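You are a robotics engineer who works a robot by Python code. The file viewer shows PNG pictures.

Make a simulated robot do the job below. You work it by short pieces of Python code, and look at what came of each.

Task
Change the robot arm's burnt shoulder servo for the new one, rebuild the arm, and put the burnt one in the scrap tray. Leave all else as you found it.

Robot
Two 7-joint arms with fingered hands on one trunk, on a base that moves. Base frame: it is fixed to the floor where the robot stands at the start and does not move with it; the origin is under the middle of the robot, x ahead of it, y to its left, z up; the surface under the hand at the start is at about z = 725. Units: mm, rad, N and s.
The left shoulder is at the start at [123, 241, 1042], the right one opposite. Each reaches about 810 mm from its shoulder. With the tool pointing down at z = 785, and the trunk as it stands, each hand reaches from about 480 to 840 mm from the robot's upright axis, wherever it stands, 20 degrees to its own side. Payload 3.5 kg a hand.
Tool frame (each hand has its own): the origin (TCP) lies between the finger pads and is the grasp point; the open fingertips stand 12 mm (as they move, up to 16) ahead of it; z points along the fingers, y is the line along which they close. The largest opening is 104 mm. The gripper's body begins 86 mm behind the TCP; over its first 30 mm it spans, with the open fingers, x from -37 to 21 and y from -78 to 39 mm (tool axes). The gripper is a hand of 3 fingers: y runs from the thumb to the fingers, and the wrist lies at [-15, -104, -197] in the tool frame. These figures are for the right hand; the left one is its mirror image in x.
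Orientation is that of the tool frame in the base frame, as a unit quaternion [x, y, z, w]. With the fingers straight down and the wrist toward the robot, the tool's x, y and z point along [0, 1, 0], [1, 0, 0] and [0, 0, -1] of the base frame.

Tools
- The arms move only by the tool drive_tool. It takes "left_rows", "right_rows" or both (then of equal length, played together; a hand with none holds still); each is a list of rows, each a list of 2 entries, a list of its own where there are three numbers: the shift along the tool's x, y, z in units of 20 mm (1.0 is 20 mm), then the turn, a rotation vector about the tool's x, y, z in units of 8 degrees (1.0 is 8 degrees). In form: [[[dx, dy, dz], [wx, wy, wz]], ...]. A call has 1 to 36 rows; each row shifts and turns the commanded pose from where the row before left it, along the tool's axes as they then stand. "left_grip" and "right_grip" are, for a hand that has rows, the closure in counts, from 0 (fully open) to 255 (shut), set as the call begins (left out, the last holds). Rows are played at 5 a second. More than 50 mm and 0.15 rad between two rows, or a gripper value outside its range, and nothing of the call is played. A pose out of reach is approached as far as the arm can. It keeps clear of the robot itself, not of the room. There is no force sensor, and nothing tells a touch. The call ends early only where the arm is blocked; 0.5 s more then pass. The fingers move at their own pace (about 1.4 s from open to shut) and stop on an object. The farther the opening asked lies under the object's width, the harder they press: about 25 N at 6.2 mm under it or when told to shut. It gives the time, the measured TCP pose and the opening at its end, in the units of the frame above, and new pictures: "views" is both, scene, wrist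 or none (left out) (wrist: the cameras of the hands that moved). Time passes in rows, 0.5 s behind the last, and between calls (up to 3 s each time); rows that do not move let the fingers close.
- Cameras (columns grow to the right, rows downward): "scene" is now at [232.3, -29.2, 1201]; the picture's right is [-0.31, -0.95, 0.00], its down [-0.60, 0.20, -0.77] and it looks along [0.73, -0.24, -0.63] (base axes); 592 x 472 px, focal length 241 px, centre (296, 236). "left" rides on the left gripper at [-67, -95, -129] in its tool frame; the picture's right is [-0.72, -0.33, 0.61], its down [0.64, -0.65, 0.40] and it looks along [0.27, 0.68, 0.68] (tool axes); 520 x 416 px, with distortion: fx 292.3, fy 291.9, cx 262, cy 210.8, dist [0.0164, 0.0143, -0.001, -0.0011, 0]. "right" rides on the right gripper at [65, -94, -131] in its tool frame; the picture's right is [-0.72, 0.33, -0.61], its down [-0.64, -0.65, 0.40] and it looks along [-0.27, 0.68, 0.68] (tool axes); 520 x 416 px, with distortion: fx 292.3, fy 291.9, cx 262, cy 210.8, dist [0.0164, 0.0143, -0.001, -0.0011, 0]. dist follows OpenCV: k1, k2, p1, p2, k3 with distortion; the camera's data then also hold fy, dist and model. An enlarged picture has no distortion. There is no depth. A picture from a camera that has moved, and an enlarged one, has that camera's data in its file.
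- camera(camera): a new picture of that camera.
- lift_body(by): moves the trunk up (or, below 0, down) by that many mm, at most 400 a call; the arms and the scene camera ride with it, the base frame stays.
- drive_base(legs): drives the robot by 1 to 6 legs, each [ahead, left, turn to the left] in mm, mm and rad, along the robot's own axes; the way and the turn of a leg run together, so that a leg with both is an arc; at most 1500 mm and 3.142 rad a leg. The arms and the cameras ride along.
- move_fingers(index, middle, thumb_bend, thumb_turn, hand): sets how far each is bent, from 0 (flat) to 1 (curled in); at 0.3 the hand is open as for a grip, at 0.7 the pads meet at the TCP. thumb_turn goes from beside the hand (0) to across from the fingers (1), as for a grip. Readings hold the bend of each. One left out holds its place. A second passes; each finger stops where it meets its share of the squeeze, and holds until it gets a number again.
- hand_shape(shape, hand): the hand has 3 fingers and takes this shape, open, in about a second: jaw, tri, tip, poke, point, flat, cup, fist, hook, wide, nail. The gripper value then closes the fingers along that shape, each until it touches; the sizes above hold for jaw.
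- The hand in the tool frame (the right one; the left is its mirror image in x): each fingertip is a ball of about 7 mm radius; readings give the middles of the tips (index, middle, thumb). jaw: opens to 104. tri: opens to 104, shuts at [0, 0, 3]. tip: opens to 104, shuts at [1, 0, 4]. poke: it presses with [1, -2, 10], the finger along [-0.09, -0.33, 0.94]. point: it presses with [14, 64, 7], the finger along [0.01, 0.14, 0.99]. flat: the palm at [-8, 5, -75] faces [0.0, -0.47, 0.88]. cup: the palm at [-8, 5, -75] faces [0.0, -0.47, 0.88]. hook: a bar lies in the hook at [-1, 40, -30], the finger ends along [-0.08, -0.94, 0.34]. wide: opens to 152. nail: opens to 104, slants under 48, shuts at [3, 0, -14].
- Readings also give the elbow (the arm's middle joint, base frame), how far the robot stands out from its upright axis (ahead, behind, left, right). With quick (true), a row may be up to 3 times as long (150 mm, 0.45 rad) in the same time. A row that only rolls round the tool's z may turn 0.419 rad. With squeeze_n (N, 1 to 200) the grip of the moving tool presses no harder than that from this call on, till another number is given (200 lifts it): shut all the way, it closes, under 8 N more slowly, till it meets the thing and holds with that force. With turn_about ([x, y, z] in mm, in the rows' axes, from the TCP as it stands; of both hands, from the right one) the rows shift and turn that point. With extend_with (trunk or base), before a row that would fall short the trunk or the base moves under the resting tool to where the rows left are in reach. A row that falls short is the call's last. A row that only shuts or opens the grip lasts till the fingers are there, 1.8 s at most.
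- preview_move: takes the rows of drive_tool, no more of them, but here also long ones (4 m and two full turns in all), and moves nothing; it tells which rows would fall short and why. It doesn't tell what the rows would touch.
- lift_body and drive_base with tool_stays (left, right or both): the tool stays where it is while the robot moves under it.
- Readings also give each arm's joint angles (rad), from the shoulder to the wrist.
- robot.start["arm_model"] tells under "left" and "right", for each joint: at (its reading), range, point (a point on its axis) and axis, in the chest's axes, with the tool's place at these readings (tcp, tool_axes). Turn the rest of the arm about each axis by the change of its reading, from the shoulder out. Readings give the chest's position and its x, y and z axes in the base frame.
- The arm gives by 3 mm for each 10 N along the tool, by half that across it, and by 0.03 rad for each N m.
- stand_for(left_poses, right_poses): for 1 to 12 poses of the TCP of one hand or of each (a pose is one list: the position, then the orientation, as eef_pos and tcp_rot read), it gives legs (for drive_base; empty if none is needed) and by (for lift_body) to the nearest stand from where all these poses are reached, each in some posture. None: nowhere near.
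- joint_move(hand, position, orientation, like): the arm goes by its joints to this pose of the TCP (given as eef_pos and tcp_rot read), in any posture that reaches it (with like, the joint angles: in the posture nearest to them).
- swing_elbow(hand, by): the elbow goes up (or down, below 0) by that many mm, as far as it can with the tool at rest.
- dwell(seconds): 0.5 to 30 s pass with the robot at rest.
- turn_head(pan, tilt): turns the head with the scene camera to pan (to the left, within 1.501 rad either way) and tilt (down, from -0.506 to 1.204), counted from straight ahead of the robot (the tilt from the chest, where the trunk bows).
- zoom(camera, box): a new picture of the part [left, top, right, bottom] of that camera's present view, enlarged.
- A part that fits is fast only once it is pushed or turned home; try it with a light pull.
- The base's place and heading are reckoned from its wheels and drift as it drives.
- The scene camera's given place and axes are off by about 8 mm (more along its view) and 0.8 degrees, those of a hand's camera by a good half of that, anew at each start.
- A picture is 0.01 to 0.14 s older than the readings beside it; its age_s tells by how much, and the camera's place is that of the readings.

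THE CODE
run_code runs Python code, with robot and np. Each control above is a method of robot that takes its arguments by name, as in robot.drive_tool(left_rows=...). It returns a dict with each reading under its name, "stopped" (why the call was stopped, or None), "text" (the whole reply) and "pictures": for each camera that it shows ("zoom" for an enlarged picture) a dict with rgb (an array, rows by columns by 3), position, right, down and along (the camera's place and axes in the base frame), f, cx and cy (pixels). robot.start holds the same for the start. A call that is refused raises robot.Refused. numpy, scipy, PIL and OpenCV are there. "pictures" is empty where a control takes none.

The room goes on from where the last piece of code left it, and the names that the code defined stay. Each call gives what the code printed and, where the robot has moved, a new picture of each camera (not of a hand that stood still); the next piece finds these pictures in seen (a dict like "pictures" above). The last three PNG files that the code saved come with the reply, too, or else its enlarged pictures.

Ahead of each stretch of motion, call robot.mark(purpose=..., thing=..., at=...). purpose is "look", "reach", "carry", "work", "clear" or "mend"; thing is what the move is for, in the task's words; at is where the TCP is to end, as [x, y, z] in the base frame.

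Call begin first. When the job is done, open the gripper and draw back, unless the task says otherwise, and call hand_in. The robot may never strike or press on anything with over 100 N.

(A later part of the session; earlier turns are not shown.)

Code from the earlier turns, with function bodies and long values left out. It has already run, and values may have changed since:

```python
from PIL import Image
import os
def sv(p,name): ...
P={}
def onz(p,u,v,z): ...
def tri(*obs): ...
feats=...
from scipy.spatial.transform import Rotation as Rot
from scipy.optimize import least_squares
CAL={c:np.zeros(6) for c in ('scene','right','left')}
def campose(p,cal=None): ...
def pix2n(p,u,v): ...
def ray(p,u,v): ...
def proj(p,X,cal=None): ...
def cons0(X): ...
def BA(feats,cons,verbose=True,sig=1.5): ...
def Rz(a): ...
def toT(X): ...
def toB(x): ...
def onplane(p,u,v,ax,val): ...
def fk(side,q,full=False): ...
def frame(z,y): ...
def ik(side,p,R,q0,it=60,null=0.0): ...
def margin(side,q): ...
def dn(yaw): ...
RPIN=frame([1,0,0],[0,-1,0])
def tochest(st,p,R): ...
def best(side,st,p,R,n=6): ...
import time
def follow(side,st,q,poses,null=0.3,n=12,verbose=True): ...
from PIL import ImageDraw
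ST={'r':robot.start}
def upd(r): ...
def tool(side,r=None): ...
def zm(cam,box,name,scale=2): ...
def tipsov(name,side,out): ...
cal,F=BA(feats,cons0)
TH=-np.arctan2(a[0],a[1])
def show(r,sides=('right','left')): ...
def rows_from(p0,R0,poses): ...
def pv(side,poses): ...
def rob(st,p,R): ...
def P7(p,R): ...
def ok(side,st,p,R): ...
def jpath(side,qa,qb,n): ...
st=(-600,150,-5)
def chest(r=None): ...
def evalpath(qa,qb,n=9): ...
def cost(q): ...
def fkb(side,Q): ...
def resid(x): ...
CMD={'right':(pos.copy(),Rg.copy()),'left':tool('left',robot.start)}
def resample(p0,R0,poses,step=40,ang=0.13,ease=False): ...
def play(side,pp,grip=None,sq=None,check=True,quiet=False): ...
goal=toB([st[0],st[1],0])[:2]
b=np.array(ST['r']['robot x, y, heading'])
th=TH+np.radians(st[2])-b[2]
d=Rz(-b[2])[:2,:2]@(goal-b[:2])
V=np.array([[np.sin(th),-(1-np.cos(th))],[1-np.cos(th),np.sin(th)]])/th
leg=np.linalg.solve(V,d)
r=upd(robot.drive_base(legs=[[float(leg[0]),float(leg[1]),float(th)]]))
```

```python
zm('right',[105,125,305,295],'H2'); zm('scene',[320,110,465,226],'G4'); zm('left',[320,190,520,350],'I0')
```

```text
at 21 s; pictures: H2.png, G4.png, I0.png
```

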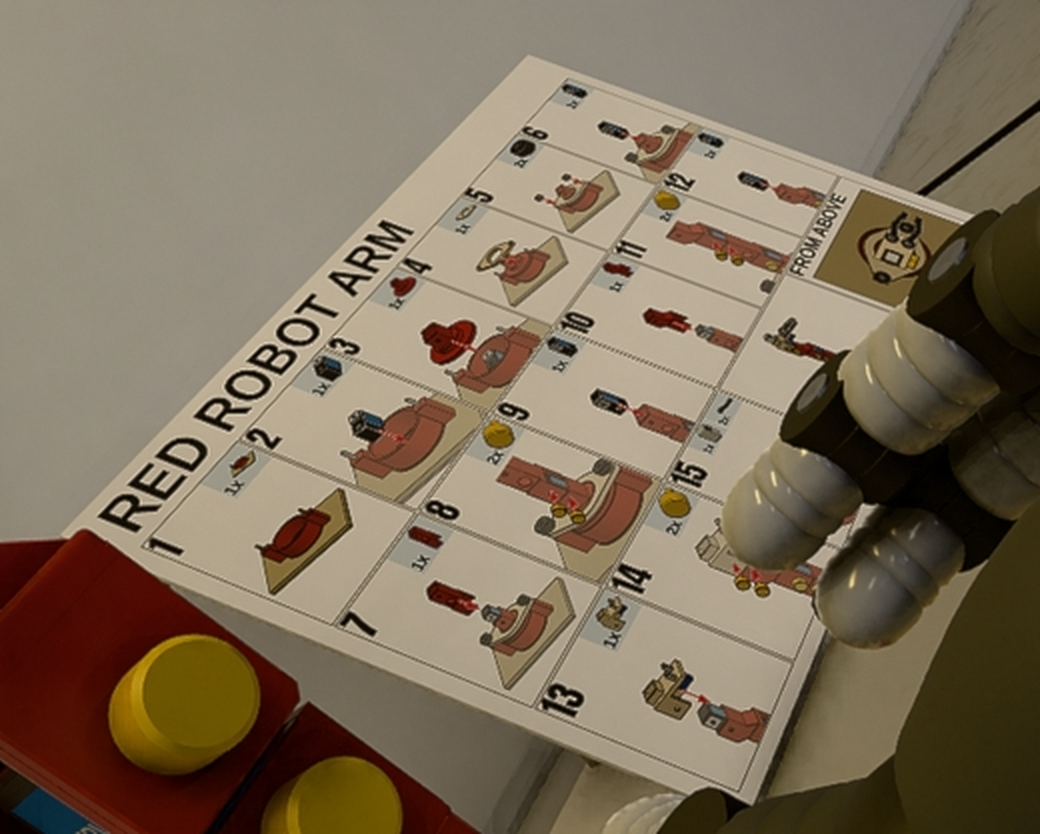

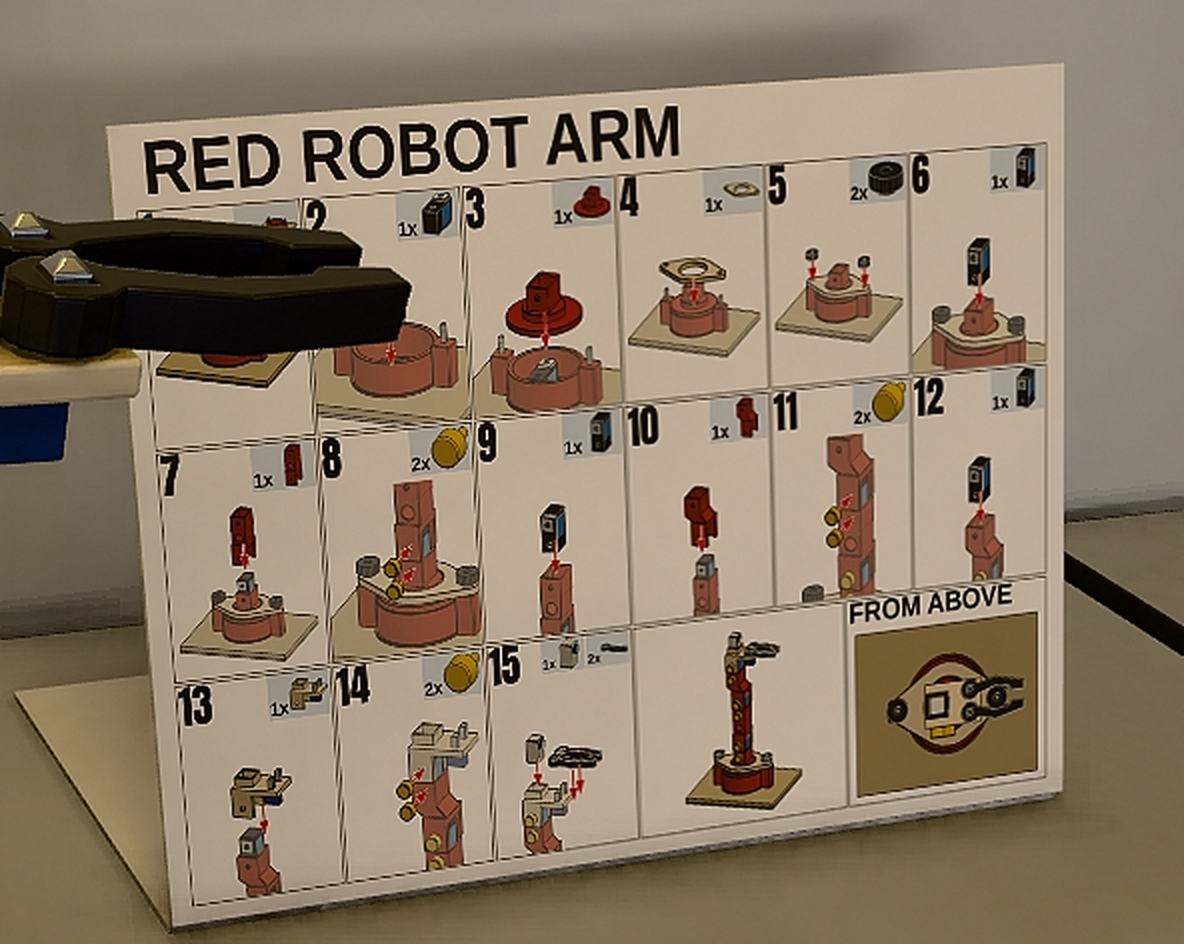

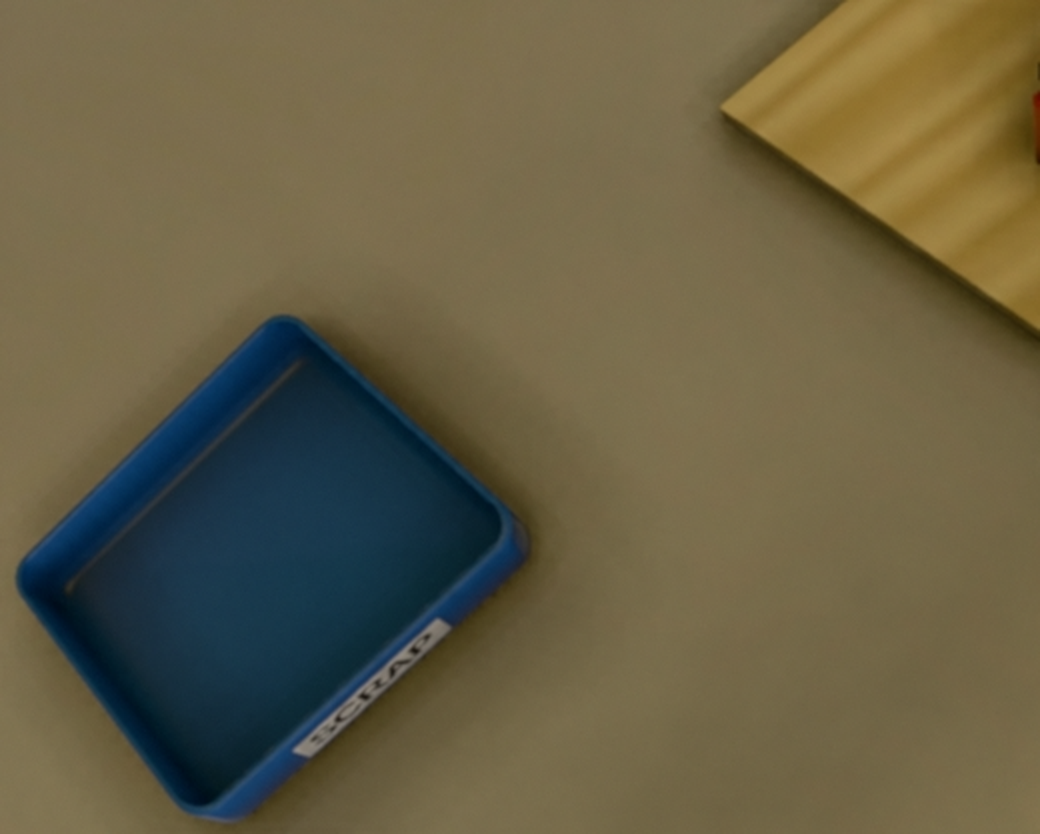

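```python
from scipy.sparse import lil_matrix
MOUNT={'right':(np.array([65,-94,-131.]),np.array([[-0.7197,0.3259,-0.6131],[-0.6404,-0.6534,0.4039],[-0.269,0.683,0.679]]).T),
       'left':(np.array([-67,-95,-129.]),np.array([[-0.7192,-0.3255,0.6138],[0.6408,-0.653,0.404],[0.2696,0.684,0.678]]).T)}
for s in MOUNT:
    U,_,Vt=np.linalg.svd(MOUNT[s][1]); MOUNT[s]=(MOUNT[s][0],U@Vt)
for k,p in P.items():
    if 'r' not in p: p['r']=robot.start
def gkey(p):
    if p['cam']=='scene': return ('scene',tuple(np.round(p['position'],1)))
    return (p['cam'],tuple(p['r'][p['cam']+'_eef_pos']),tuple(p['r'][p['cam']+'_tcp_rot']))
GP={}; OLD=np.zeros(3)
def nominal(p):
    if 'nom' not in p:
        if p['cam']=='scene':
            R=np.array([p['right'],p['down'],p['along']],float).T; U,_,Vt=np.linalg.svd(R); p['nom']=(np.array(p['position'],float),U@Vt)
        else: p['nom']=tool(p['cam'],p['r'])
        p['old']=p['r']['t']<18; p['g']=gkey(p)
    return p['nom']
def rv(w):
    t=np.sqrt(w@w)
    K=np.array([[0,-w[2],w[1]],[w[2],0,-w[0]],[-w[1],w[0],0]])
    if t<1e-9: return np.eye(3)+K
    return np.eye(3)+np.sin(t)/t*K+(1-np.cos(t))/t**2*K@K
def toolpose(p,par=None):
    cal,gp,old=(CAL,GP,OLD) if par is None else par
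    o,R=nominal(p); g=gp.get(p['g'])
    if g is not None: o=o+g[:3]; R=rv(g[3:])@R
    if p['old']:
        Ro=rv(np.array([0,0,old[2]])); o=Ro@o+[old[0],old[1],0]; R=Ro@R
    return o,R
def camintool(side,cal=None):
    c=(CAL if cal is None else cal)[side]; m,Rm=MOUNT[side]
    return m+Rm@c[:3],Rm@rv(c[3:])
def campose(p,par=None):
    cal=CAL if par is None else par[0]
    o,R=toolpose(p,par)
    if p['cam']=='scene':
        c=cal['scene']; return o+R@c[:3],R@rv(c[3:])
    m,Rm=camintool(p['cam'],cal); return o+R@m,R@Rm
def pcam(p,d):
    s=p.get('scale',1); x=d[...,0]/d[...,2]; y=d[...,1]/d[...,2]
    if p.get('dist') is not None:
        k1,k2,p1,p2,k3=p['dist']; r2=x*x+y*y; k=1+k1*r2+k2*r2**2+k3*r2**3
        x,y=x*k+2*p1*x*y+p2*(r2+2*x*x), y*k+p1*(r2+2*y*y)+2*p2*x*y
    u=p['cx']+p['f']*x; v=p['cy']+p.get('fy',p['f'])*y
    return np.stack([(u+0.5)*s-0.5,(v+0.5)*s-0.5],-1)
def proj(p,X,par=None):
    if isinstance(p,str): p=P[p]
    o,R=campose(p,par); return pcam(p,(np.array(X,float)-o)@R)
def BA(feats,cons,verbose=True,sig=1.5,only=None):
    global OLD
    names=list(feats); cams=('scene','right','left')
    pics=sorted({o[0] for n in names for o in feats[n]})
    for k in pics: nominal(P[k])
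    gs=list({P[k]['g'] for k in pics}); ng=len(gs); b=21+6*ng
    x0=np.r_[np.concatenate([CAL[c] for c in cams]),OLD,np.concatenate([GP.get(g,np.zeros(6)) for g in gs]),np.concatenate([tri(*feats[n])[0] if len(feats[n])>1 else F[n] for n in names])]
    ob={k:[(i,o[1],o[2]) for i,n in enumerate(names) for o in feats[n] if o[0]==k] for k in pics}
    ob={k:(np.array([a[0] for a in v]),np.array([a[1:] for a in v],float)) for k,v in ob.items()}
    def un(x):
        return ({c:x[6*i:6*i+6] for i,c in enumerate(cams)},{g:x[21+6*i:27+6*i] for i,g in enumerate(gs)},x[18:21]),x[b:].reshape(-1,3)
    def f(x):
        par,X=un(x); r=[]
        for c in cams:
            s=1 if c=='scene' else 0.55
            r+=[par[0][c][:3]/(np.array([4,4,7])*s),par[0][c][3:]/(0.009*s)]
        r.append(par[2]/[15,15,0.03])
        for g in gs: r.append(par[1][g]/([1.0]*3+[0.002]*3 if g[0]=='scene' else [0.4]*3+[0.0015]*3))
        for k in pics:
            e=((proj(k,X[ob[k][0]],par)-ob[k][1])/sig).ravel(); r.append(np.sign(e)*np.sqrt(2*(np.sqrt(1+e*e)-1)))
        r.append(np.array(cons(dict(zip(names,X)),par))); return np.concatenate(r)
    s=least_squares(f,x0,x_scale='jac',max_nfev=25); par,X=un(s.x); X=dict(zip(names,X))
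    CAL.update(par[0]); GP.update(par[1]); OLD=par[2]; F.update(X)
    sd=np.sqrt(np.diag(np.linalg.pinv(s.jac.T@s.jac)))
    if verbose:
        for i,c in enumerate(cams): print(c,CAL[c][:3],np.degrees(CAL[c][3:]).round(2).tolist(),'sd',sd[6*i:6*i+3])
        print('old',OLD[:2],round(np.degrees(OLD[2]),2),'cost',round(s.cost,1))
        for i,n in enumerate(names):
            if only is None or n in only: print(n,toT(X[n]),'sd',sd[b+3*i:b+3*i+3],[round(float(np.linalg.norm(proj(p,X[n])-[u,v])),1) for p,u,v in feats[n]])
        print('cons',np.array(cons(X,par)))
def add(pic,**kw):
    for k,(u,v) in kw.items(): feats.setdefault(k,[]).append((pic,u,v))
add('H0',pin2=(481.5,346),pin1=(629,471),skFLb=(619,665),skFLt=(453,551))
add('H1',pin5=(234,383),pin4=(682,566),pin3=(832,688),gTL=(623,425))
add('H2',pin4=(199,688),shTR=(527,54),faTR=(861,189),faTL=(814,277),gBL=(741,788),gTL=(143,546))
add('G0',pin2=(607,317),pin3=(615,65),knobL=(301,347),knobR=(816,262),boardFL=(149,880),boardBL=(81,329),boardBR=(862,208),h1=(1158,274),skFLb=(521,409),skFLt=(522,328))
add('G1',pin6=(375,615),pin5=(364,765),pegF=(620,256),pegB=(569,206),shTL=(669,103))
add('G2',h1=(208,299),h2=(373,278),h3=(534,258),h4=(693,238),h5=(848,218),h6=(1002,199),svHole=(632,679),svFRb=(628,796),svFLb=(506,790),svBLt=(536,499),svBRt=(659,504))
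add('G3',labTL=(368,700),labTR=(752,616),labBR=(781,668),labBL=(409,752))
add('I0',boardBL=(721,107),labTL=(293,750),labTR=(437,619),labBR=(452,627),labBL=(307,758))
add('G4',shTL=(106,127),shTR=(1064,63),faTR=(1038,612),faTL=(856,635),gBL=(193,906),gTL=(137,212))
add('E0',shTL=(484,34),gTL=(534,46),boardBR=(860,548),knobR=(643,700))
add('E1',shTL=(153,519),shTR=(583,56),faTR=(850,221),faTL=(762,324),gTL=(201,537))
add('B4',shTL=(719,94),gBL=(113,521),gTL=(663,159))
add('C0',boardBL=(29,352))
def cons1(X,par):
    r=cons0(X); r[0]*=2/3
    return r+[(X['boardBL'][2]-X['boardFL'][2])/0.3,(X['shTL'][2]-X['shTR'][2])/0.5]
t0=time.time(); BA(feats,cons1); print(time.time()-t0)
```

```text
scene [ 2.  -5.5  5.3] [1.28, 0.1, -0.6] sd [1.  1.  1.4]
right [-0.1  3.2  1.6] [0.1, -0.07, -0.45] sd [1.  0.8 1.4]
left [-5.2 -2.9  1.1] [0.11, 0.06, -0.4] sd [1.2 1.2 1.3]
old [2.1 1.1] 0.3 cost 74.1
boardFL [-92.4 124.2 742.4] sd [1.  1.3 1.7] [0.7, 0.9, 1.4, 0.5, 1.3]
boardFR [ -90.9 -113.3  742.4] sd [0.9 1.5 1.8] [0.8, 2.8, 1.9]
boardBR [  86.8 -112.1  742.4] sd [1.  1.7 1.8] [0.2, 1.9, 1.1, 1.7, 0.6]
knobL [ -3.1  71.7 814. ] sd [1.  1.4 1.6] [1.1, 0.7, 1.3, 0.4, 0.6]
knobR [ -2.1 -59.4 814. ] sd [0.9 1.5 1.6] [0.6, 0.8, 1.9, 2.6, 0.8, 0.9]
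pin1 [-33.8   6.2 816.4] sd [0.9 1.4 1.6] [1.1, 0.6, 0.4, 1.1, 0.6]
pin2 [-38.    6.1 845.1] sd [0.8 1.4 1.5] [0.4, 0.2, 2.2, 1.0, 0.8, 1.0]
pin3 [-34.2   5.9 915.8] sd [0.8 1.4 1.3] [1.1, 1.1, 1.9, 1.2, 3.0]
pin4 [-38.3   6.  944.6] sd [0.8 1.4 1.3] [0.8, 1.7, 2.5, 0.5, 0.0]
pin5 [ -35.4   19.5 1001.6] sd [0.8 1.4 1.2] [2.0, 5.5, 5.0, 1.1, 3.4]
pin6 [ -38.8   19.4 1030.4] sd [0.8 1.4 1.1] [0.9, 1.7, 1.0, 5.0]
pegF [ -15.7  -25.2 1073.4] sd [0.8 1.4 1.1] [1.1, 2.5, 1.6, 5.7]
pegB [  10.3  -25.  1073.3] sd [0.9 1.5 1.1] [1.3, 3.0, 1.9, 2.5]
labTL [  1.3 393.6 753.5] sd [1.6 1.5 1.8] [1.0, 1.6, 1.9, 0.9, 1.3, 1.5]
labTR [  6.4 323.9 753.6] sd [1.5 1.4 1.8] [0.8, 1.3, 0.2, 0.5, 0.5, 0.5]
labBR [  6.2 323.9 735.8] sd [1.5 1.5 1.8] [1.3, 0.9, 0.7, 1.2, 1.0, 1.3]
labBL [  1.6 394.1 735.2] sd [1.7 1.5 1.9] [0.5, 1.1, 1.6, 0.9, 1.2, 1.4]
h1 [  33.1 -184.1  749. ] sd [0.9 1.7 1.7] [0.5, 0.6, 1.6, 0.6]
h2 [  31.  -223.8  749.1] sd [0.9 1.7 1.7] [0.5, 0.1, 0.7]
h3 [  29.3 -263.6  749. ] sd [0.9 1.8 1.7] [0.4, 0.5, 0.1]
h4 [  27.3 -303.3  749. ] sd [1.  1.9 1.7] [0.8, 0.9, 0.1]
h5 [  25.6 -342.9  749. ] sd [1.  2.  1.8] [0.4, 1.4, 0.4]
h6 [  23.6 -382.7  748.9] sd [1.  2.  1.8] [0.2, 0.5, 0.3]
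svHole [ -96.9 -203.6  769.6] sd [0.9 1.6 1.7] [0.8, 1.1, 1.4]
svFRb [ -96.2 -216.5  728.7] sd [0.9 1.6 1.8] [0.3, 1.1, 0.7]
svFLb [ -89.7 -193.5  728.7] sd [0.9 1.6 1.8] [0.2, 0.2, 0.1]
svBRt [ -66.5 -224.8  780.3] sd [0.9 1.7 1.7] [0.4, 0.3, 0.2]
svBLt [ -59.4 -202.6  779.4] sd [0.9 1.6 1.7] [0.4, 0.5, 0.2]
skFLb [-21.2  21.9 799.8] sd [1.5 1.8 2.1] [0.6, 1.7]
skFLt [-22.7  22.3 829.5] sd [1.3 1.7 1.8] [0.5, 1.5]
gTL [ 334.8 -182.   963.9] sd [1.4 2.2 1.3] [1.1, 1.7, 0.5, 4.3, 2.2, 1.0]
shTR [ 358.4 -588.1  990.2] sd [1.9 4.2 1.4] [1.7, 0.5, 0.6]
faTR [ 253.4 -584.7  796.9] sd [1.8 5.  2.4] [3.8, 0.9, 2.6]
faTL [ 245.1 -487.2  801.1] sd [1.6 3.8 2.1] [0.9, 0.8, 0.7]
gBL [ 202.3 -185.2  739.2] sd [1.3 2.  2. ] [2.4, 2.0, 1.1]
boardBL [ 85.8 125.9 742.4] sd [1.4 1.5 1.8] [0.6, 0.5, 1.8]
shTL [ 349.8 -172.5  990.2] sd [1.5 2.2 1.3] [0.5, 0.6, 0.7, 0.8, 0.5]
cons [ 1.2  0.  -0.1 -0.1  0.1  0.2 -0.  -0.1 -0.1 -0.2 -0.5 -0.1 -0.3  0.
  0.4 -0.2 -0.1 -0.2]
8.087172031402588
at 21 s; pictures: none, as the robot has not moved
```

```python
TC=(F['knobL']+F['knobR'])/2; TC[2]=0
a=(F['boardFL']-F['boardFR'])+(F['boardBL']-F['boardBR'])+(F['knobL']-F['knobR']); TH=-np.arctan2(a[0],a[1]); print(TC,np.degrees(TH))
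for n in ['pin1','pin2','pin3','pin4','h1','h2','skFLb','skFLt']: print(n,toT(F[n]))
def crop(name,out,box,k=2):
    im=Image.open(name).crop(box); im.resize((im.width*k,im.height*k),Image.LANCZOS).save(out)
tipsov('G0','right','o1.png'); crop('o1.png','o1.png',(520,250,1150,560))
p=zm('right',[200,190,320,340],'H3'); tipsov('H3','right','o2.png'); os.remove('H3.png')
```

```text
[787.5  10.    0. ] -24.498923269503823
pin1 [-31.2   0.2 816.4]
pin2 [-35.4   0.1 845.1]
pin3 [-31.6  -0.1 915.8]
pin4 [-35.7  -0.  944.6]
h1 [  34.6 -190.4  749. ]
h2 [  32.3 -230.2  749.1]
skFLb [-18.6  15.8 799.8]
skFLt [-20.1  16.2 829.5]
[6.1, 23.9, 4.5] [890.7 327.7]
[-11.2, 24.4, 4.3] [882.8 391.5]
[-0.3, -25.1, 3.2] [636.5 400.1]
[6.1, 23.9, 4.5] [510.3 224.2]
[-11.2, 24.4, 4.3] [618.3 313.2]
[-0.3, -25.1, 3.2] [390.7 622.2]
at 21 s; pictures: o1.png, o2.png
```

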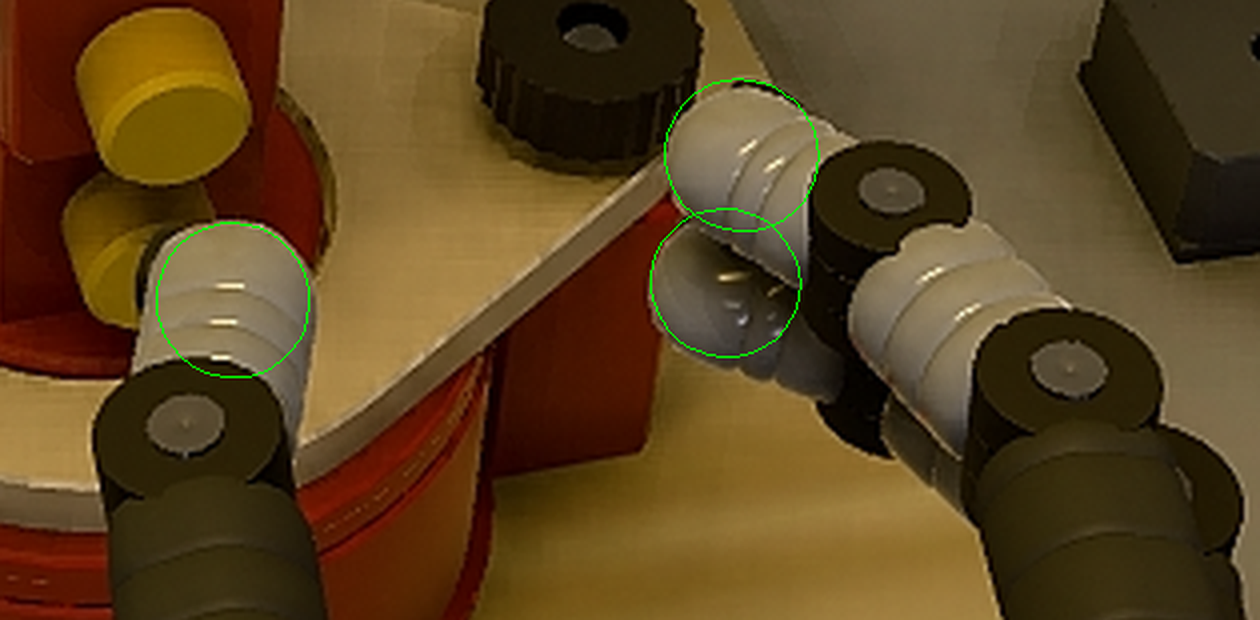

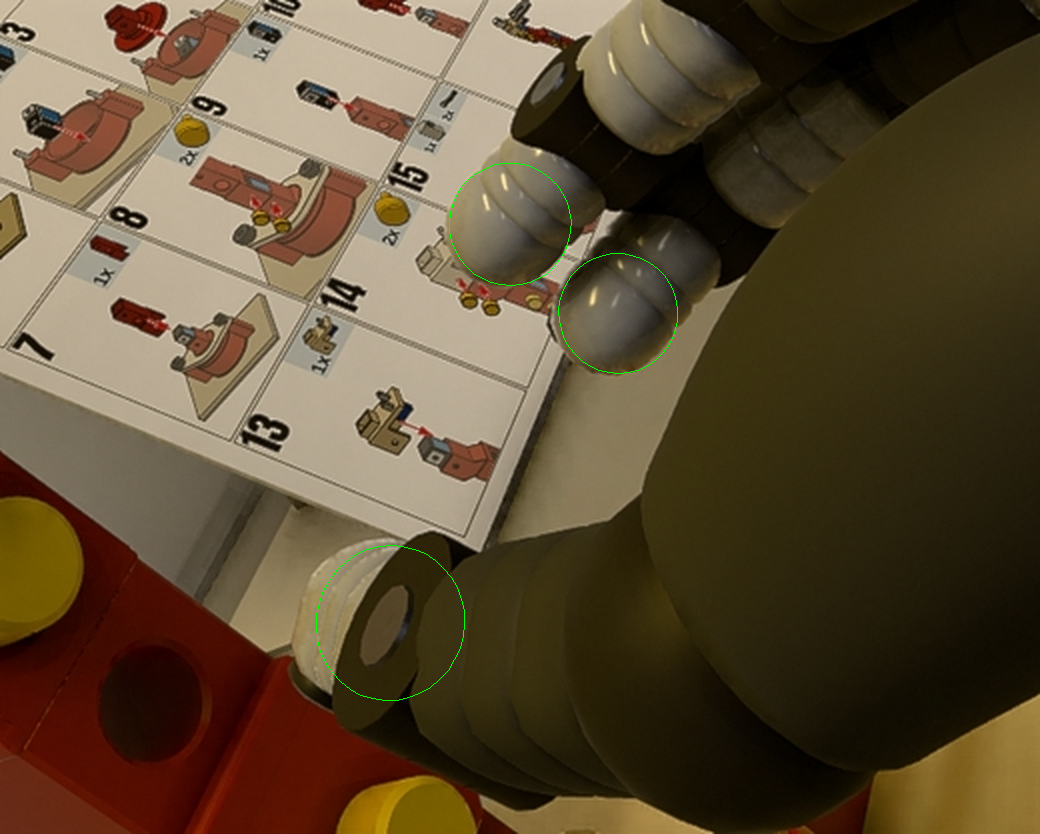

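```python
def circ(c,ax,r,n=48):
    ax=np.array(ax,float);ax/=np.linalg.norm(ax);a=np.cross(ax,[0.3,0.5,0.8]);a/=np.linalg.norm(a);b=np.cross(ax,a)
    w=np.linspace(0,2*np.pi,n+1); return np.array(c,float)+r*(np.outer(np.cos(w),a)+np.outer(np.sin(w),b))
def boxl(lo,hi):
    L=[]
    for z in (lo[2],hi[2]): L.append(np.array([[lo[0],lo[1],z],[hi[0],lo[1],z],[hi[0],hi[1],z],[lo[0],hi[1],z],[lo[0],lo[1],z]],float))
    for x in (lo[0],hi[0]):
        for y in (lo[1],hi[1]): L.append(np.array([[x,y,lo[2]],[x,y,hi[2]]],float))
    return L
def ov(name,lines,out,col=(0,255,0),gam=1.0,im=None,frame='T'):
    p=P[name]
    if im is None:
        im=p['im'].copy()
        if gam!=1: im=Image.fromarray((255*(np.asarray(im)/255.)**gam).astype(np.uint8))
    d=ImageDraw.Draw(im)
    for L in lines:
        if frame=='T': uv=proj(p,toB(L))
        elif frame=='B': uv=proj(p,L)
        else:
            m,Rm=camintool(p['cam']); uv=pcam(p,(np.array(L)-m)@Rm)
        d.line([tuple(x) for x in uv],fill=col,width=1)
    if out: im.save(out)
    return im
L=[]
for n in ('pin1','pin2'):
    c=toT(F[n]); L+=[circ(c,[1,0,0],7.8),circ(c+[1.2,0,0],[1,0,0],9),circ(c+[12,0,0],[1,0,0],9)]
L+=boxl([-19.3,-15.5,800],[19.3,15.5,829])+[circ([0,0,800],[0,0,1],30)]+boxl([-23.5,-15.5,830],[23.5,15.5,871])
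ov('H0',L,'o1.png',gam=0.7); ov('G0',L,'o2.png',gam=0.7); crop('o2.png','o2.png',(400,120,900,520))
```

```text
at 21 s; pictures: o1.png, o2.png
```

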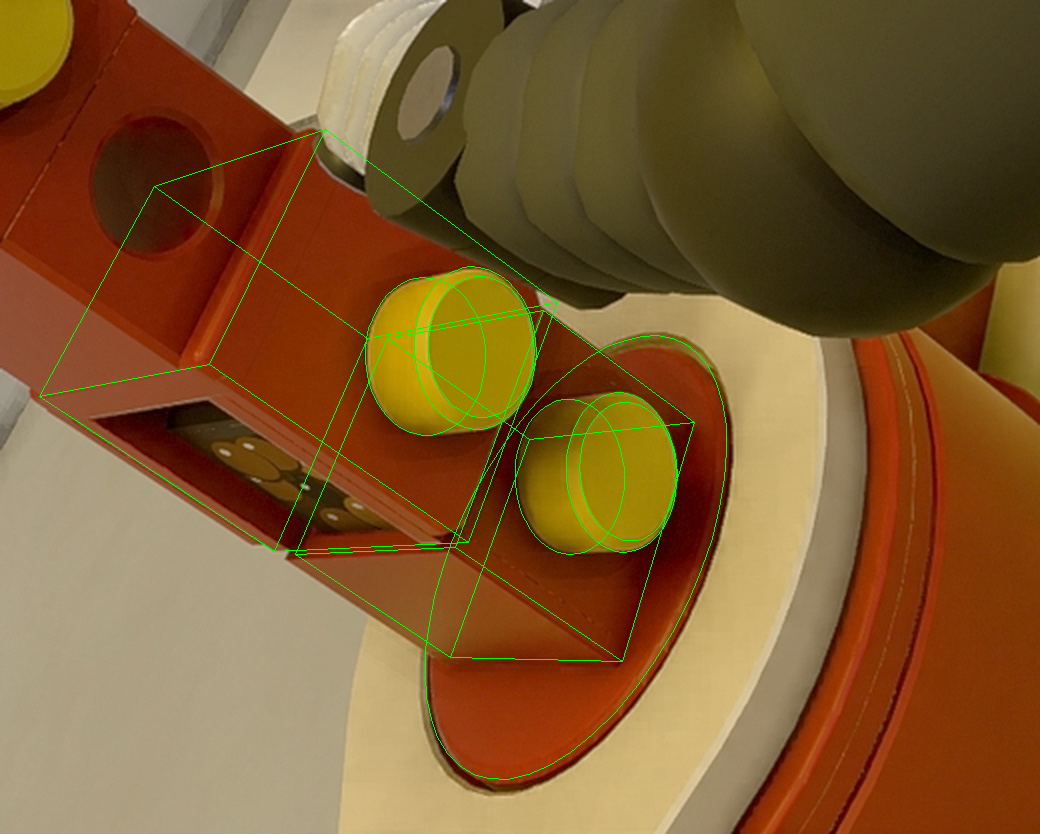

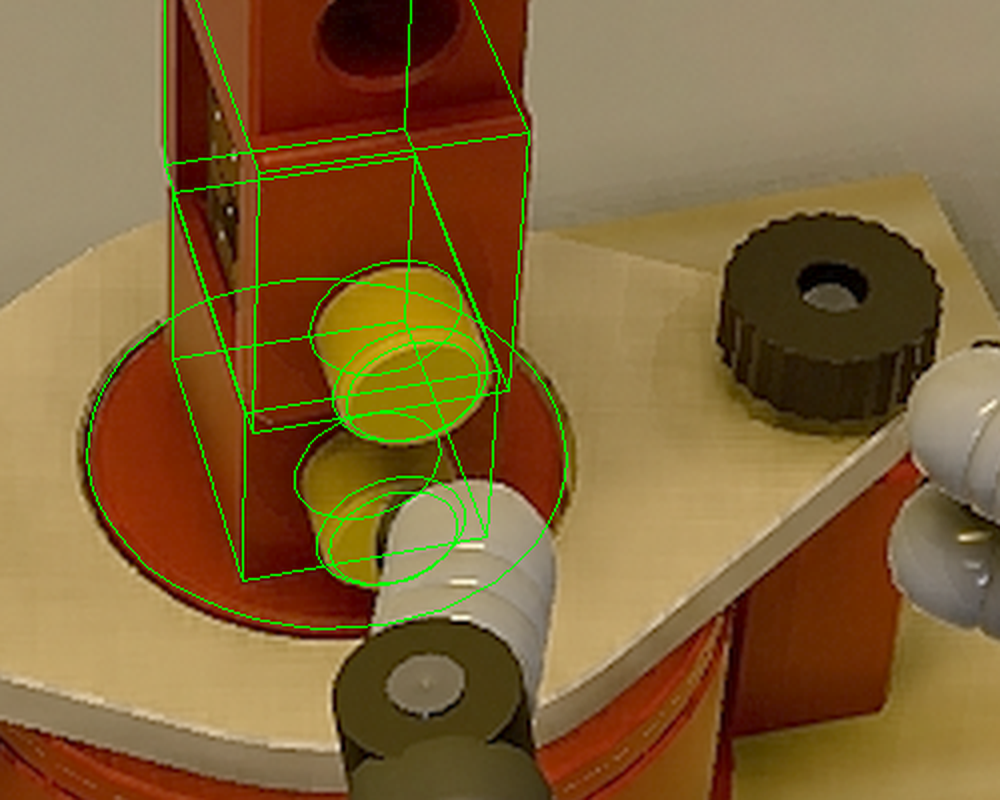

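```python
p=zm('scene',[230,310,400,472],'W0',scale=1.5)
cp,cR=chest(); _,_,pts,axs=fk('right',ST['r']['right_joint angles'],True)
w=cR@pts[5]+cp; ax=cR@axs[5]; print(toT(w),(ax@Rz(TH)).round(2).tolist())
ax=ax*np.sign(ax[2])
ov('W0',[circ(w+ax*h,ax,40) for h in (-50,0,50)]+[np.array([w-ax*50,w+ax*50])],'o1.png',frame='B'); os.remove('W0.png')
sc=dict(seen['scene'],cam='scene',r=ST['r'])
for uv in [(0,441),(200,397),(400,348),(585,296)]: print(toT(onz(sc,*uv,728)))
def Rx(a): return rv(np.array([np.radians(a),0,0]))
def Ry(a): return rv(np.array([0,np.radians(a),0]))
def Rzd(a): return Rz(np.radians(a))
RP=Ry(3)@Rx(-10)@RPIN; print(RP.round(3).tolist())
def B(p,R): return toB(p),Rz(TH)@R
PIN_T=np.array([-2.55,0.7,4.3])   # point of the pin axis in the plane of the finger tips (tool frame)
def pinpose(n,back=0,depth=4.6):
    c=toT(F[n])+[depth-back,0,0]; return c-RP@PIN_T,RP
for n in ('pin2','pin1'): print(pinpose(n)[0],'wrist',pinpose(n)[0]+RP@[-15,-104,-197])
seq=[pinpose('pin2',30),pinpose('pin2'),pinpose('pin2',40),([34,-190,830],dn(0)),([34,-190,757],dn(0)),([34,-190,830],dn(0)),pinpose('pin1',45),pinpose('pin1'),pinpose('pin1',45),([32,-230,830],dn(0)),([32,-230,757],dn(0)),([0,0,890],dn(90)),([0,0,843],dn(90))]
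print(pv('right',[B(*x) for x in seq[:6]])['text']); print(pv('right',[B(*x) for x in seq[6:]])['text'])
```

```text
[-307.8   95.9  884.8] [-0.35, -0.46, 0.82]
[-189.1  513.2  728. ]
[-197.4  226.   728. ]
[-199.5 -150.1  728. ]
[-188.1 -648.3  728. ]
[[0.052, 0.009, 0.999], [0.174, -0.985, 0.0], [0.983, 0.173, -0.052]]
[-35.    1.2 847.7] wrist [-233.5  101.   825.3]
[-30.8   1.3 819. ] wrist [-229.2  101.2  796.5]
every row is in reach
right fingertips at the last pose, as now bent (base frame): [[766.0, -181.0, 826.0], [759.0, -197.0, 826.0], [718.0, -167.0, 827.0]]
every row is in reach
right fingertips at the last pose, as now bent (base frame): [[793.0, 34.0, 838.0], [809.0, 27.0, 838.0], [778.0, -13.0, 839.0]]
at 21 s; pictures: scene, o1.png
```

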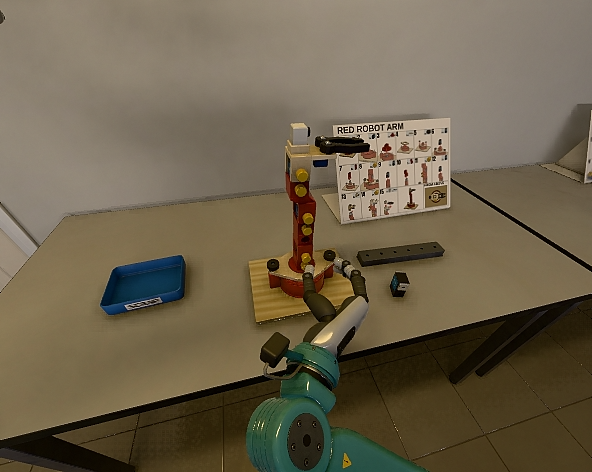

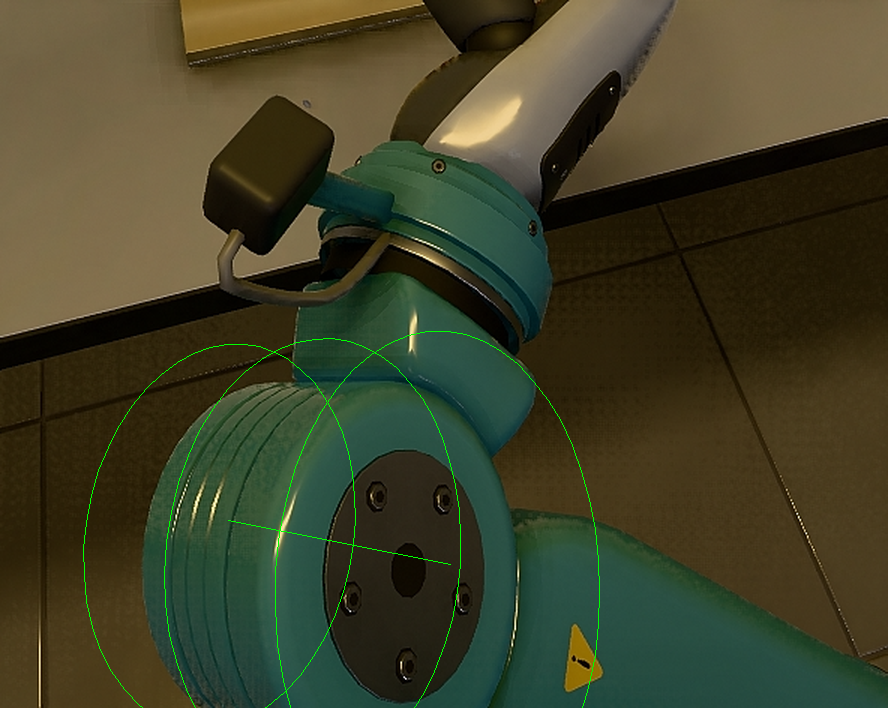

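```python
CMD['right']=tool('right'); CMD['left']=tool('left')
def go(side,posesT,step=30,ang=0.13,ease=True,**kw):
    pp=resample(*CMD[side],[B(*x) for x in posesT],step=step,ang=ang,ease=ease)
    return play(side,pp,**kw)
def mark(purpose,thing,pT): robot.mark(purpose=purpose,thing=thing,at=[float(x) for x in toB(pT)])
mark('reach','upper shoulder pin',pinpose('pin2')[0])
r=go('right',[pinpose('pin2',36),pinpose('pin2',20)],step=22,grip=178)
zm('right',[150,210,330,354],'H4'); zm('scene',[265,225,355,297],'G5')
def pinlines(c,ax=np.array([1.,0,0]),shank=0):
    c=np.array(c,float); L=[circ(c,ax,7.8),circ(c+1.2*ax,ax,9),circ(c+11.6*ax,ax,9)]
    if shank: L+=[circ(c+(11.6+shank)*ax,ax,3),np.array([c,c+(11.6+shank)*ax])]
    return L
L=pinlines(toT(F['pin1']))+pinlines(toT(F['pin2']))
ov('H4',L,'o1.png',gam=0.7); ov('G5',L,'o2.png',gam=0.7); os.remove('H4.png'); os.remove('G5.png')
```

```text
t 22.5 stopped None base [295.7, 389.7, -0.515] chest [385.4, 339.1, 1047.9]
right T [-54.1   1.4 846.7] z [0.999, 0.006, -0.047] y [0.014, -0.985, 0.174] w 32.3 tips [[6.2, 21.7, 4.7], [-10.9, 23.2, 3.2], [0.2, -24.3, 3.2]] 
   q [0.567, 0.094, -0.998, 1.861, -1.351, -1.597, 2.621] elbow [-407.8 -121.9  757.4]
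   rows 6 meas-cmd (T axes) [0.91, 0.16, -1.04] deg [-0.03, -0.33, 0.34]
at 22 s; pictures: scene, right, o1.png, o2.png
```

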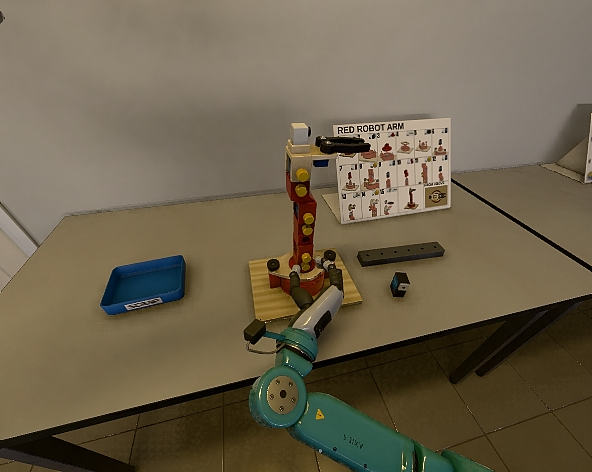

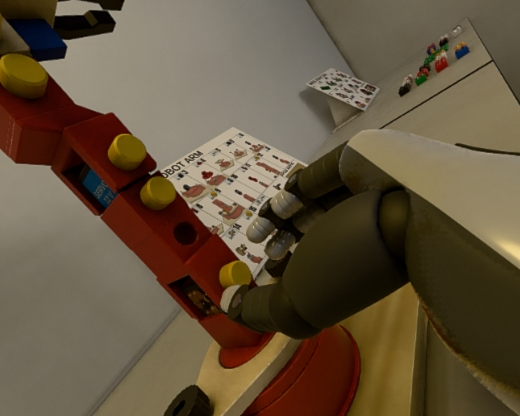

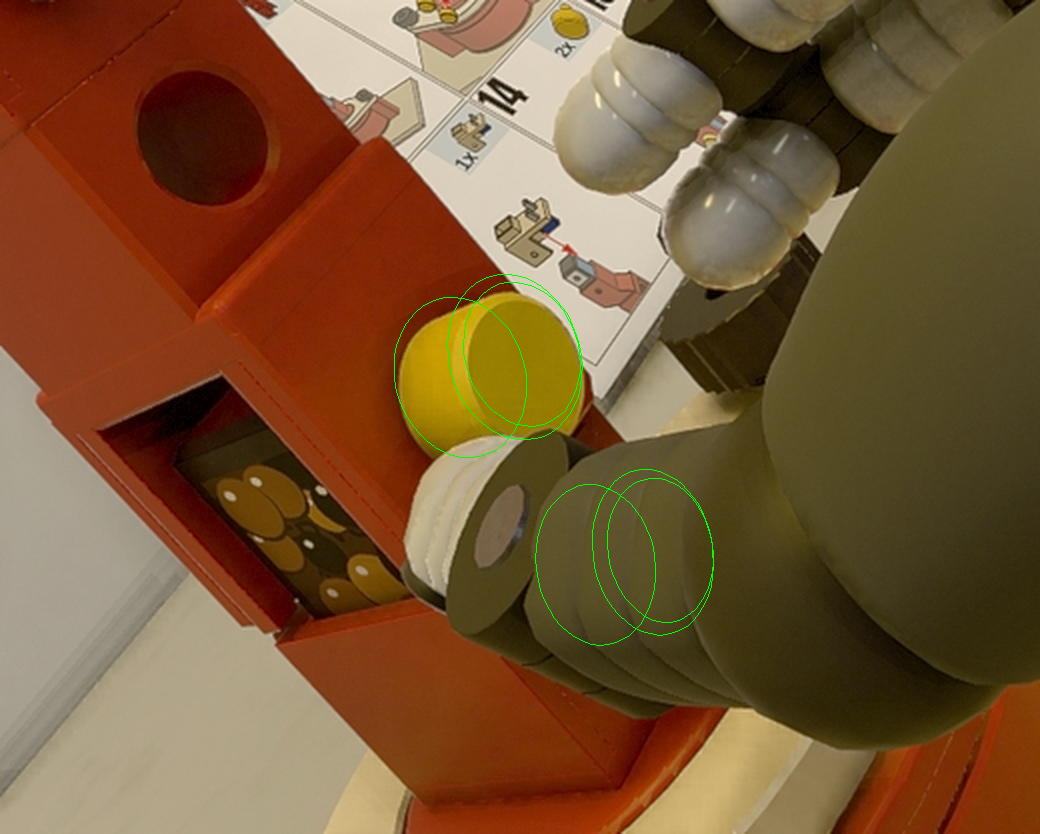

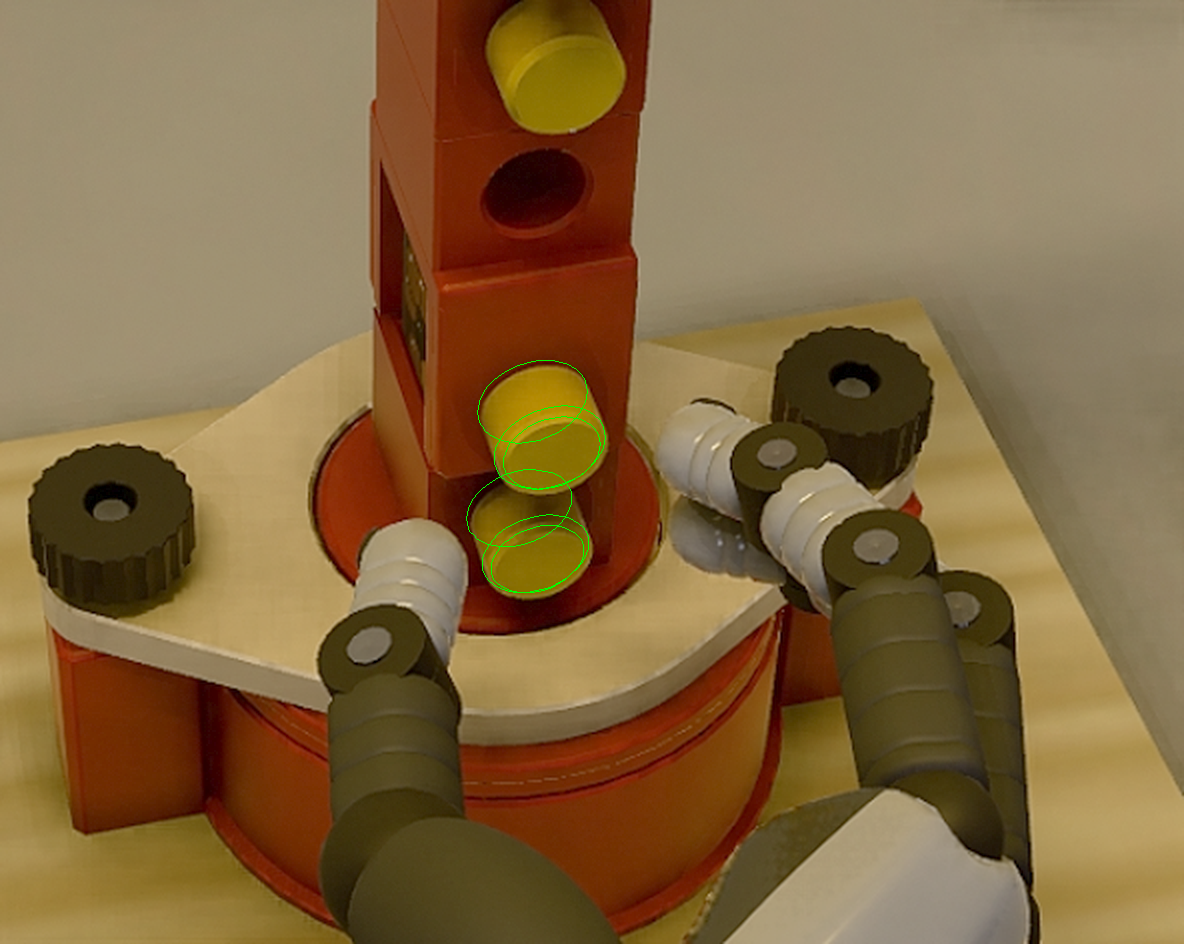

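```python
def camcmp(name):
    p=P[name]; t,R=tool(p['cam'],p['r']); m,Rm=MOUNT[p['cam']]
    Rr=np.array([p['right'],p['down'],p['along']]).T
    print(name,'cam reported-derived',((p['position']-(t+R@m))@Rz(TH)).round(2).tolist(),np.degrees(Rot.from_matrix(Rr@(R@Rm).T).as_rotvec()@Rz(TH)).round(2).tolist())
for n in ('B0','E0','H0','H4'): camcmp(n)
print(seen['right']['position'],P['H4']['position'])
zm('right',[0,45,205,225],'H5')
```

```text
B0 cam reported-derived [2.8, 0.62, 0.9] [-0.03, -0.11, -0.0]
E0 cam reported-derived [0.59, -0.02, -0.41] [-0.02, 0.02, 0.06]
H0 cam reported-derived [0.7, 0.36, -1.18] [-0.01, -0.06, 0.07]
H4 cam reported-derived [0.32, -0.12, 0.81] [-0.08, 0.05, -0.05]
[664.3 180.9 901.2] [664.3 180.9 901.2]
at 22 s; pictures: H5.png
```

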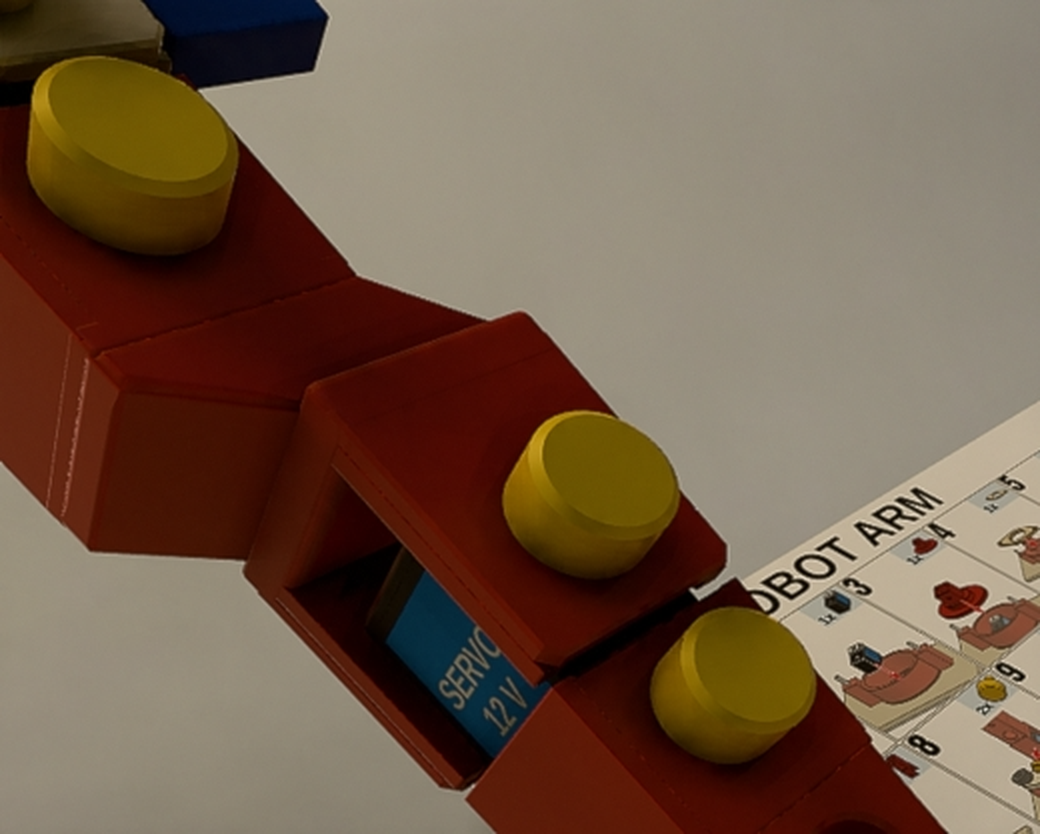

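```python
def nominal(p):
    if 'nom' not in p:
        R=np.array([p['right'],p['down'],p['along']],float).T; U,_,Vt=np.linalg.svd(R); R=U@Vt; o=np.array(p['position'],float)
        if p['cam']=='scene': p['nom']=(o,R)
        else:
            t,Rt=tool(p['cam'],p['r']); m,Rm=MOUNT[p['cam']]; R2=R@Rm.T; t2=o-R2@m
            p['nom']=((t+t2)/2,rv(Rot.from_matrix(R2@Rt.T).as_rotvec()/2)@Rt)
        p['old']=p['r']['t']<18; p['g']=gkey(p)
    return p['nom']
for p in P.values(): p.pop('nom',None)
import inspect
add('H4',pin2=(524,371),skFLb=(617,787),skBLt=(275,643),d1=(230,496),d2=(256,482),d3=(308,545),d4=(329,594),d5=(362,570),big=(203,138),winB=(99,431),winF=(221,374))
add('H0',skBLt=(287,558),d1=(224,453),d2=(248,447),d3=(305,486),d4=(333,517),d5=(357,506),big=(152,186),winB=(91,419),winF=(209,399))
add('H5',pin5=(135,119),pin4=(608.5,470),pin3=(752.5,666.5))
add('G5',big=(535,189),knobL=(110,501),knobR=(854,379),boardBR=(918,298),pin2=(554,457),pin1=(539,563),pin3=(566,90))
add('G0',big=(595,131))
# fingertip balls as seen by the right hand camera and the scene camera
TIPOBS=[('H3',0,(510,224)),('H3',1,(616,315)),('G0',0,(891,330)),('G0',1,(884,393))]
def cons2(X,par):
    r=cons1(X,par)
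    for n,i,uv in TIPOBS:
        p=P[n]; nominal(p); ph=P['H3']; t,R=toolpose(ph,par); r+=list((proj(p,t+R@np.array(p['r']['right_fingertips'][i]),par)-uv)/4)
    return r
GSIG=[0.6,0.0015]
src=inspect.getsource(BA) if False else None
def BA(feats,cons,verbose=True,sig=1.5,only=None):
    global OLD
    names=list(feats); cams=('scene','right','left')
    pics=sorted({o[0] for n in names for o in feats[n]})
    for k in pics: nominal(P[k])
    gs=list({P[k]['g'] for k in pics}); ng=len(gs); b=21+6*ng
    x0=np.r_[np.concatenate([CAL[c] for c in cams]),OLD,np.concatenate([GP.get(g,np.zeros(6)) for g in gs]),np.concatenate([F[n] if n in F else tri(*feats[n])[0] for n in names])]
    ob={k:[(i,o[1],o[2]) for i,n in enumerate(names) for o in feats[n] if o[0]==k] for k in pics}
    ob={k:(np.array([a[0] for a in v]),np.array([a[1:] for a in v],float)) for k,v in ob.items()}
    def un(x):
        return ({c:x[6*i:6*i+6] for i,c in enumerate(cams)},{g:x[21+6*i:27+6*i] for i,g in enumerate(gs)},x[18:21]),x[b:].reshape(-1,3)
    def f(x):
        par,X=un(x); r=[]
        for c in cams:
            s=1 if c=='scene' else 0.55
            r+=[par[0][c][:3]/(np.array([4,4,7])*s),par[0][c][3:]/(0.009*s)]
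        r.append(par[2]/[15,15,0.03])
        for g in gs: r.append(par[1][g]/([0.8]*3+[0.002]*3 if g[0]=='scene' else [GSIG[0]]*3+[GSIG[1]]*3))
        for k in pics:
            e=((proj(k,X[ob[k][0]],par)-ob[k][1])/sig).ravel(); r.append(np.sign(e)*np.sqrt(2*(np.sqrt(1+e*e)-1)))
        r.append(np.array(cons(dict(zip(names,X)),par))); return np.concatenate(r)
    s=least_squares(f,x0,x_scale='jac',max_nfev=12); par,X=un(s.x); X=dict(zip(names,X))
    CAL.update(par[0]); GP.update(par[1]); OLD=par[2]; F.update(X)
    sd=np.sqrt(np.diag(np.linalg.pinv(s.jac.T@s.jac)))
    if verbose:
        for i,c in enumerate(cams): print(c,CAL[c][:3],np.degrees(CAL[c][3:]).round(2).tolist(),'sd',sd[6*i:6*i+3])
        print('old',OLD[:2],round(np.degrees(OLD[2]),2),'cost',round(s.cost,1))
        for i,n in enumerate(names):
            if only is None or n in only: print(n,toT(X[n]),[round(float(np.linalg.norm(proj(p,X[n])-[u,v])),1) for p,u,v in feats[n]])
BA(feats,cons2,only=['pin1','pin2','pin3','pin4','pin5','h1','h2','big','d1','d4','svFRb','knobL','knobR','skFLb'])
def tp(name):
    t,R=toolpose(P[name]); return toT(t),Rz(TH).T@R
def gshow(name):
    t,R=tp(name); g=GP.get(P[name]['g'],np.zeros(6)); print(name,'tool',t.round(2).tolist(),'z',R[:,2].round(3).tolist(),'y',R[:,1].round(3).tolist(),'corr',(g[:3]@Rz(TH)).round(2).tolist(),np.degrees(g[3:]@Rz(TH)).round(2).tolist())
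for n in ('H0','H4'): gshow(n)
t,R=tp('H4'); print('pin2 in tool',(toT(F['pin2'])-t)@R,'cmd',toT(CMD['right'][0]),'want',pinpose('pin2',20)[0])
```

```text
scene [ 1.5 -5.9  5.9] [1.27, 0.13, -0.61] sd [0.8 0.8 1.1]
right [0.4 3.  1.5] [0.05, -0.07, -0.41] sd [0.4 0.4 1. ]
left [-6.3 -3.3  1.6] [0.15, 0.06, -0.4] sd [1.1 1.2 1.1]
old [ 0.6 -0.4] 0.32 cost 90.5
knobL [  2.1  65.6 812. ] [1.1, 0.6, 1.6, 0.3, 0.3, 0.5]
knobR [  2.3 -66.2 812. ] [0.7, 0.5, 2.2, 2.2, 0.6, 0.8, 0.4]
pin1 [-29.5  -0.3 814.5] [1.2, 0.3, 0.5, 1.0, 0.8, 0.1]
pin2 [-33.7  -0.4 843.4] [0.5, 0.5, 2.0, 1.3, 0.3, 0.9, 0.6, 0.5]
pin3 [-29.9  -0.4 914.4] [1.4, 1.7, 1.6, 2.2, 2.8, 0.4, 0.5]
pin4 [-33.9  -0.6 943.2] [1.3, 0.7, 3.4, 0.4, 0.5, 1.0]
pin5 [ -30.2   13.5 1000.2] [2.7, 3.1, 2.9, 9.0, 4.4, 2.1]
h1 [  36.7 -191.7  746.9] [0.6, 0.5, 1.7, 0.5]
h2 [  34.4 -231.6  746.9] [0.5, 0.0, 0.7]
svFRb [ -93.3 -223.5  726.5] [0.3, 1.2, 0.8]
skFLb [-17.1  15.5 798.2] [0.8, 1.3, 0.7]
d1 [ 11.3  12.3 847.8] [0.7, 0.8]
d4 [  9.7  12.1 830.4] [1.6, 1.9]
big [-16.5  -0.3 884.4] [0.6, 4.4, 1.2, 1.4]
H0 tool [-111.26, -8.82, 899.33] z [1.0, -0.002, -0.002] y [-0.002, -1.0, 0.002] corr [0.48, -0.47, -0.85] [-0.02, 0.09, -0.03]
H4 tool [-54.63, 1.43, 847.49] z [0.999, 0.006, -0.046] y [0.014, -0.985, 0.173] corr [-0.62, 0.19, 0.38] [0.07, -0.04, 0.03]
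pin2 in tool [-3.4  1.4 21.1] cmd [-55.    1.2 847.7] want [-53.3   0.8 846. ]
at 22 s; pictures: none, as the robot has not moved
```

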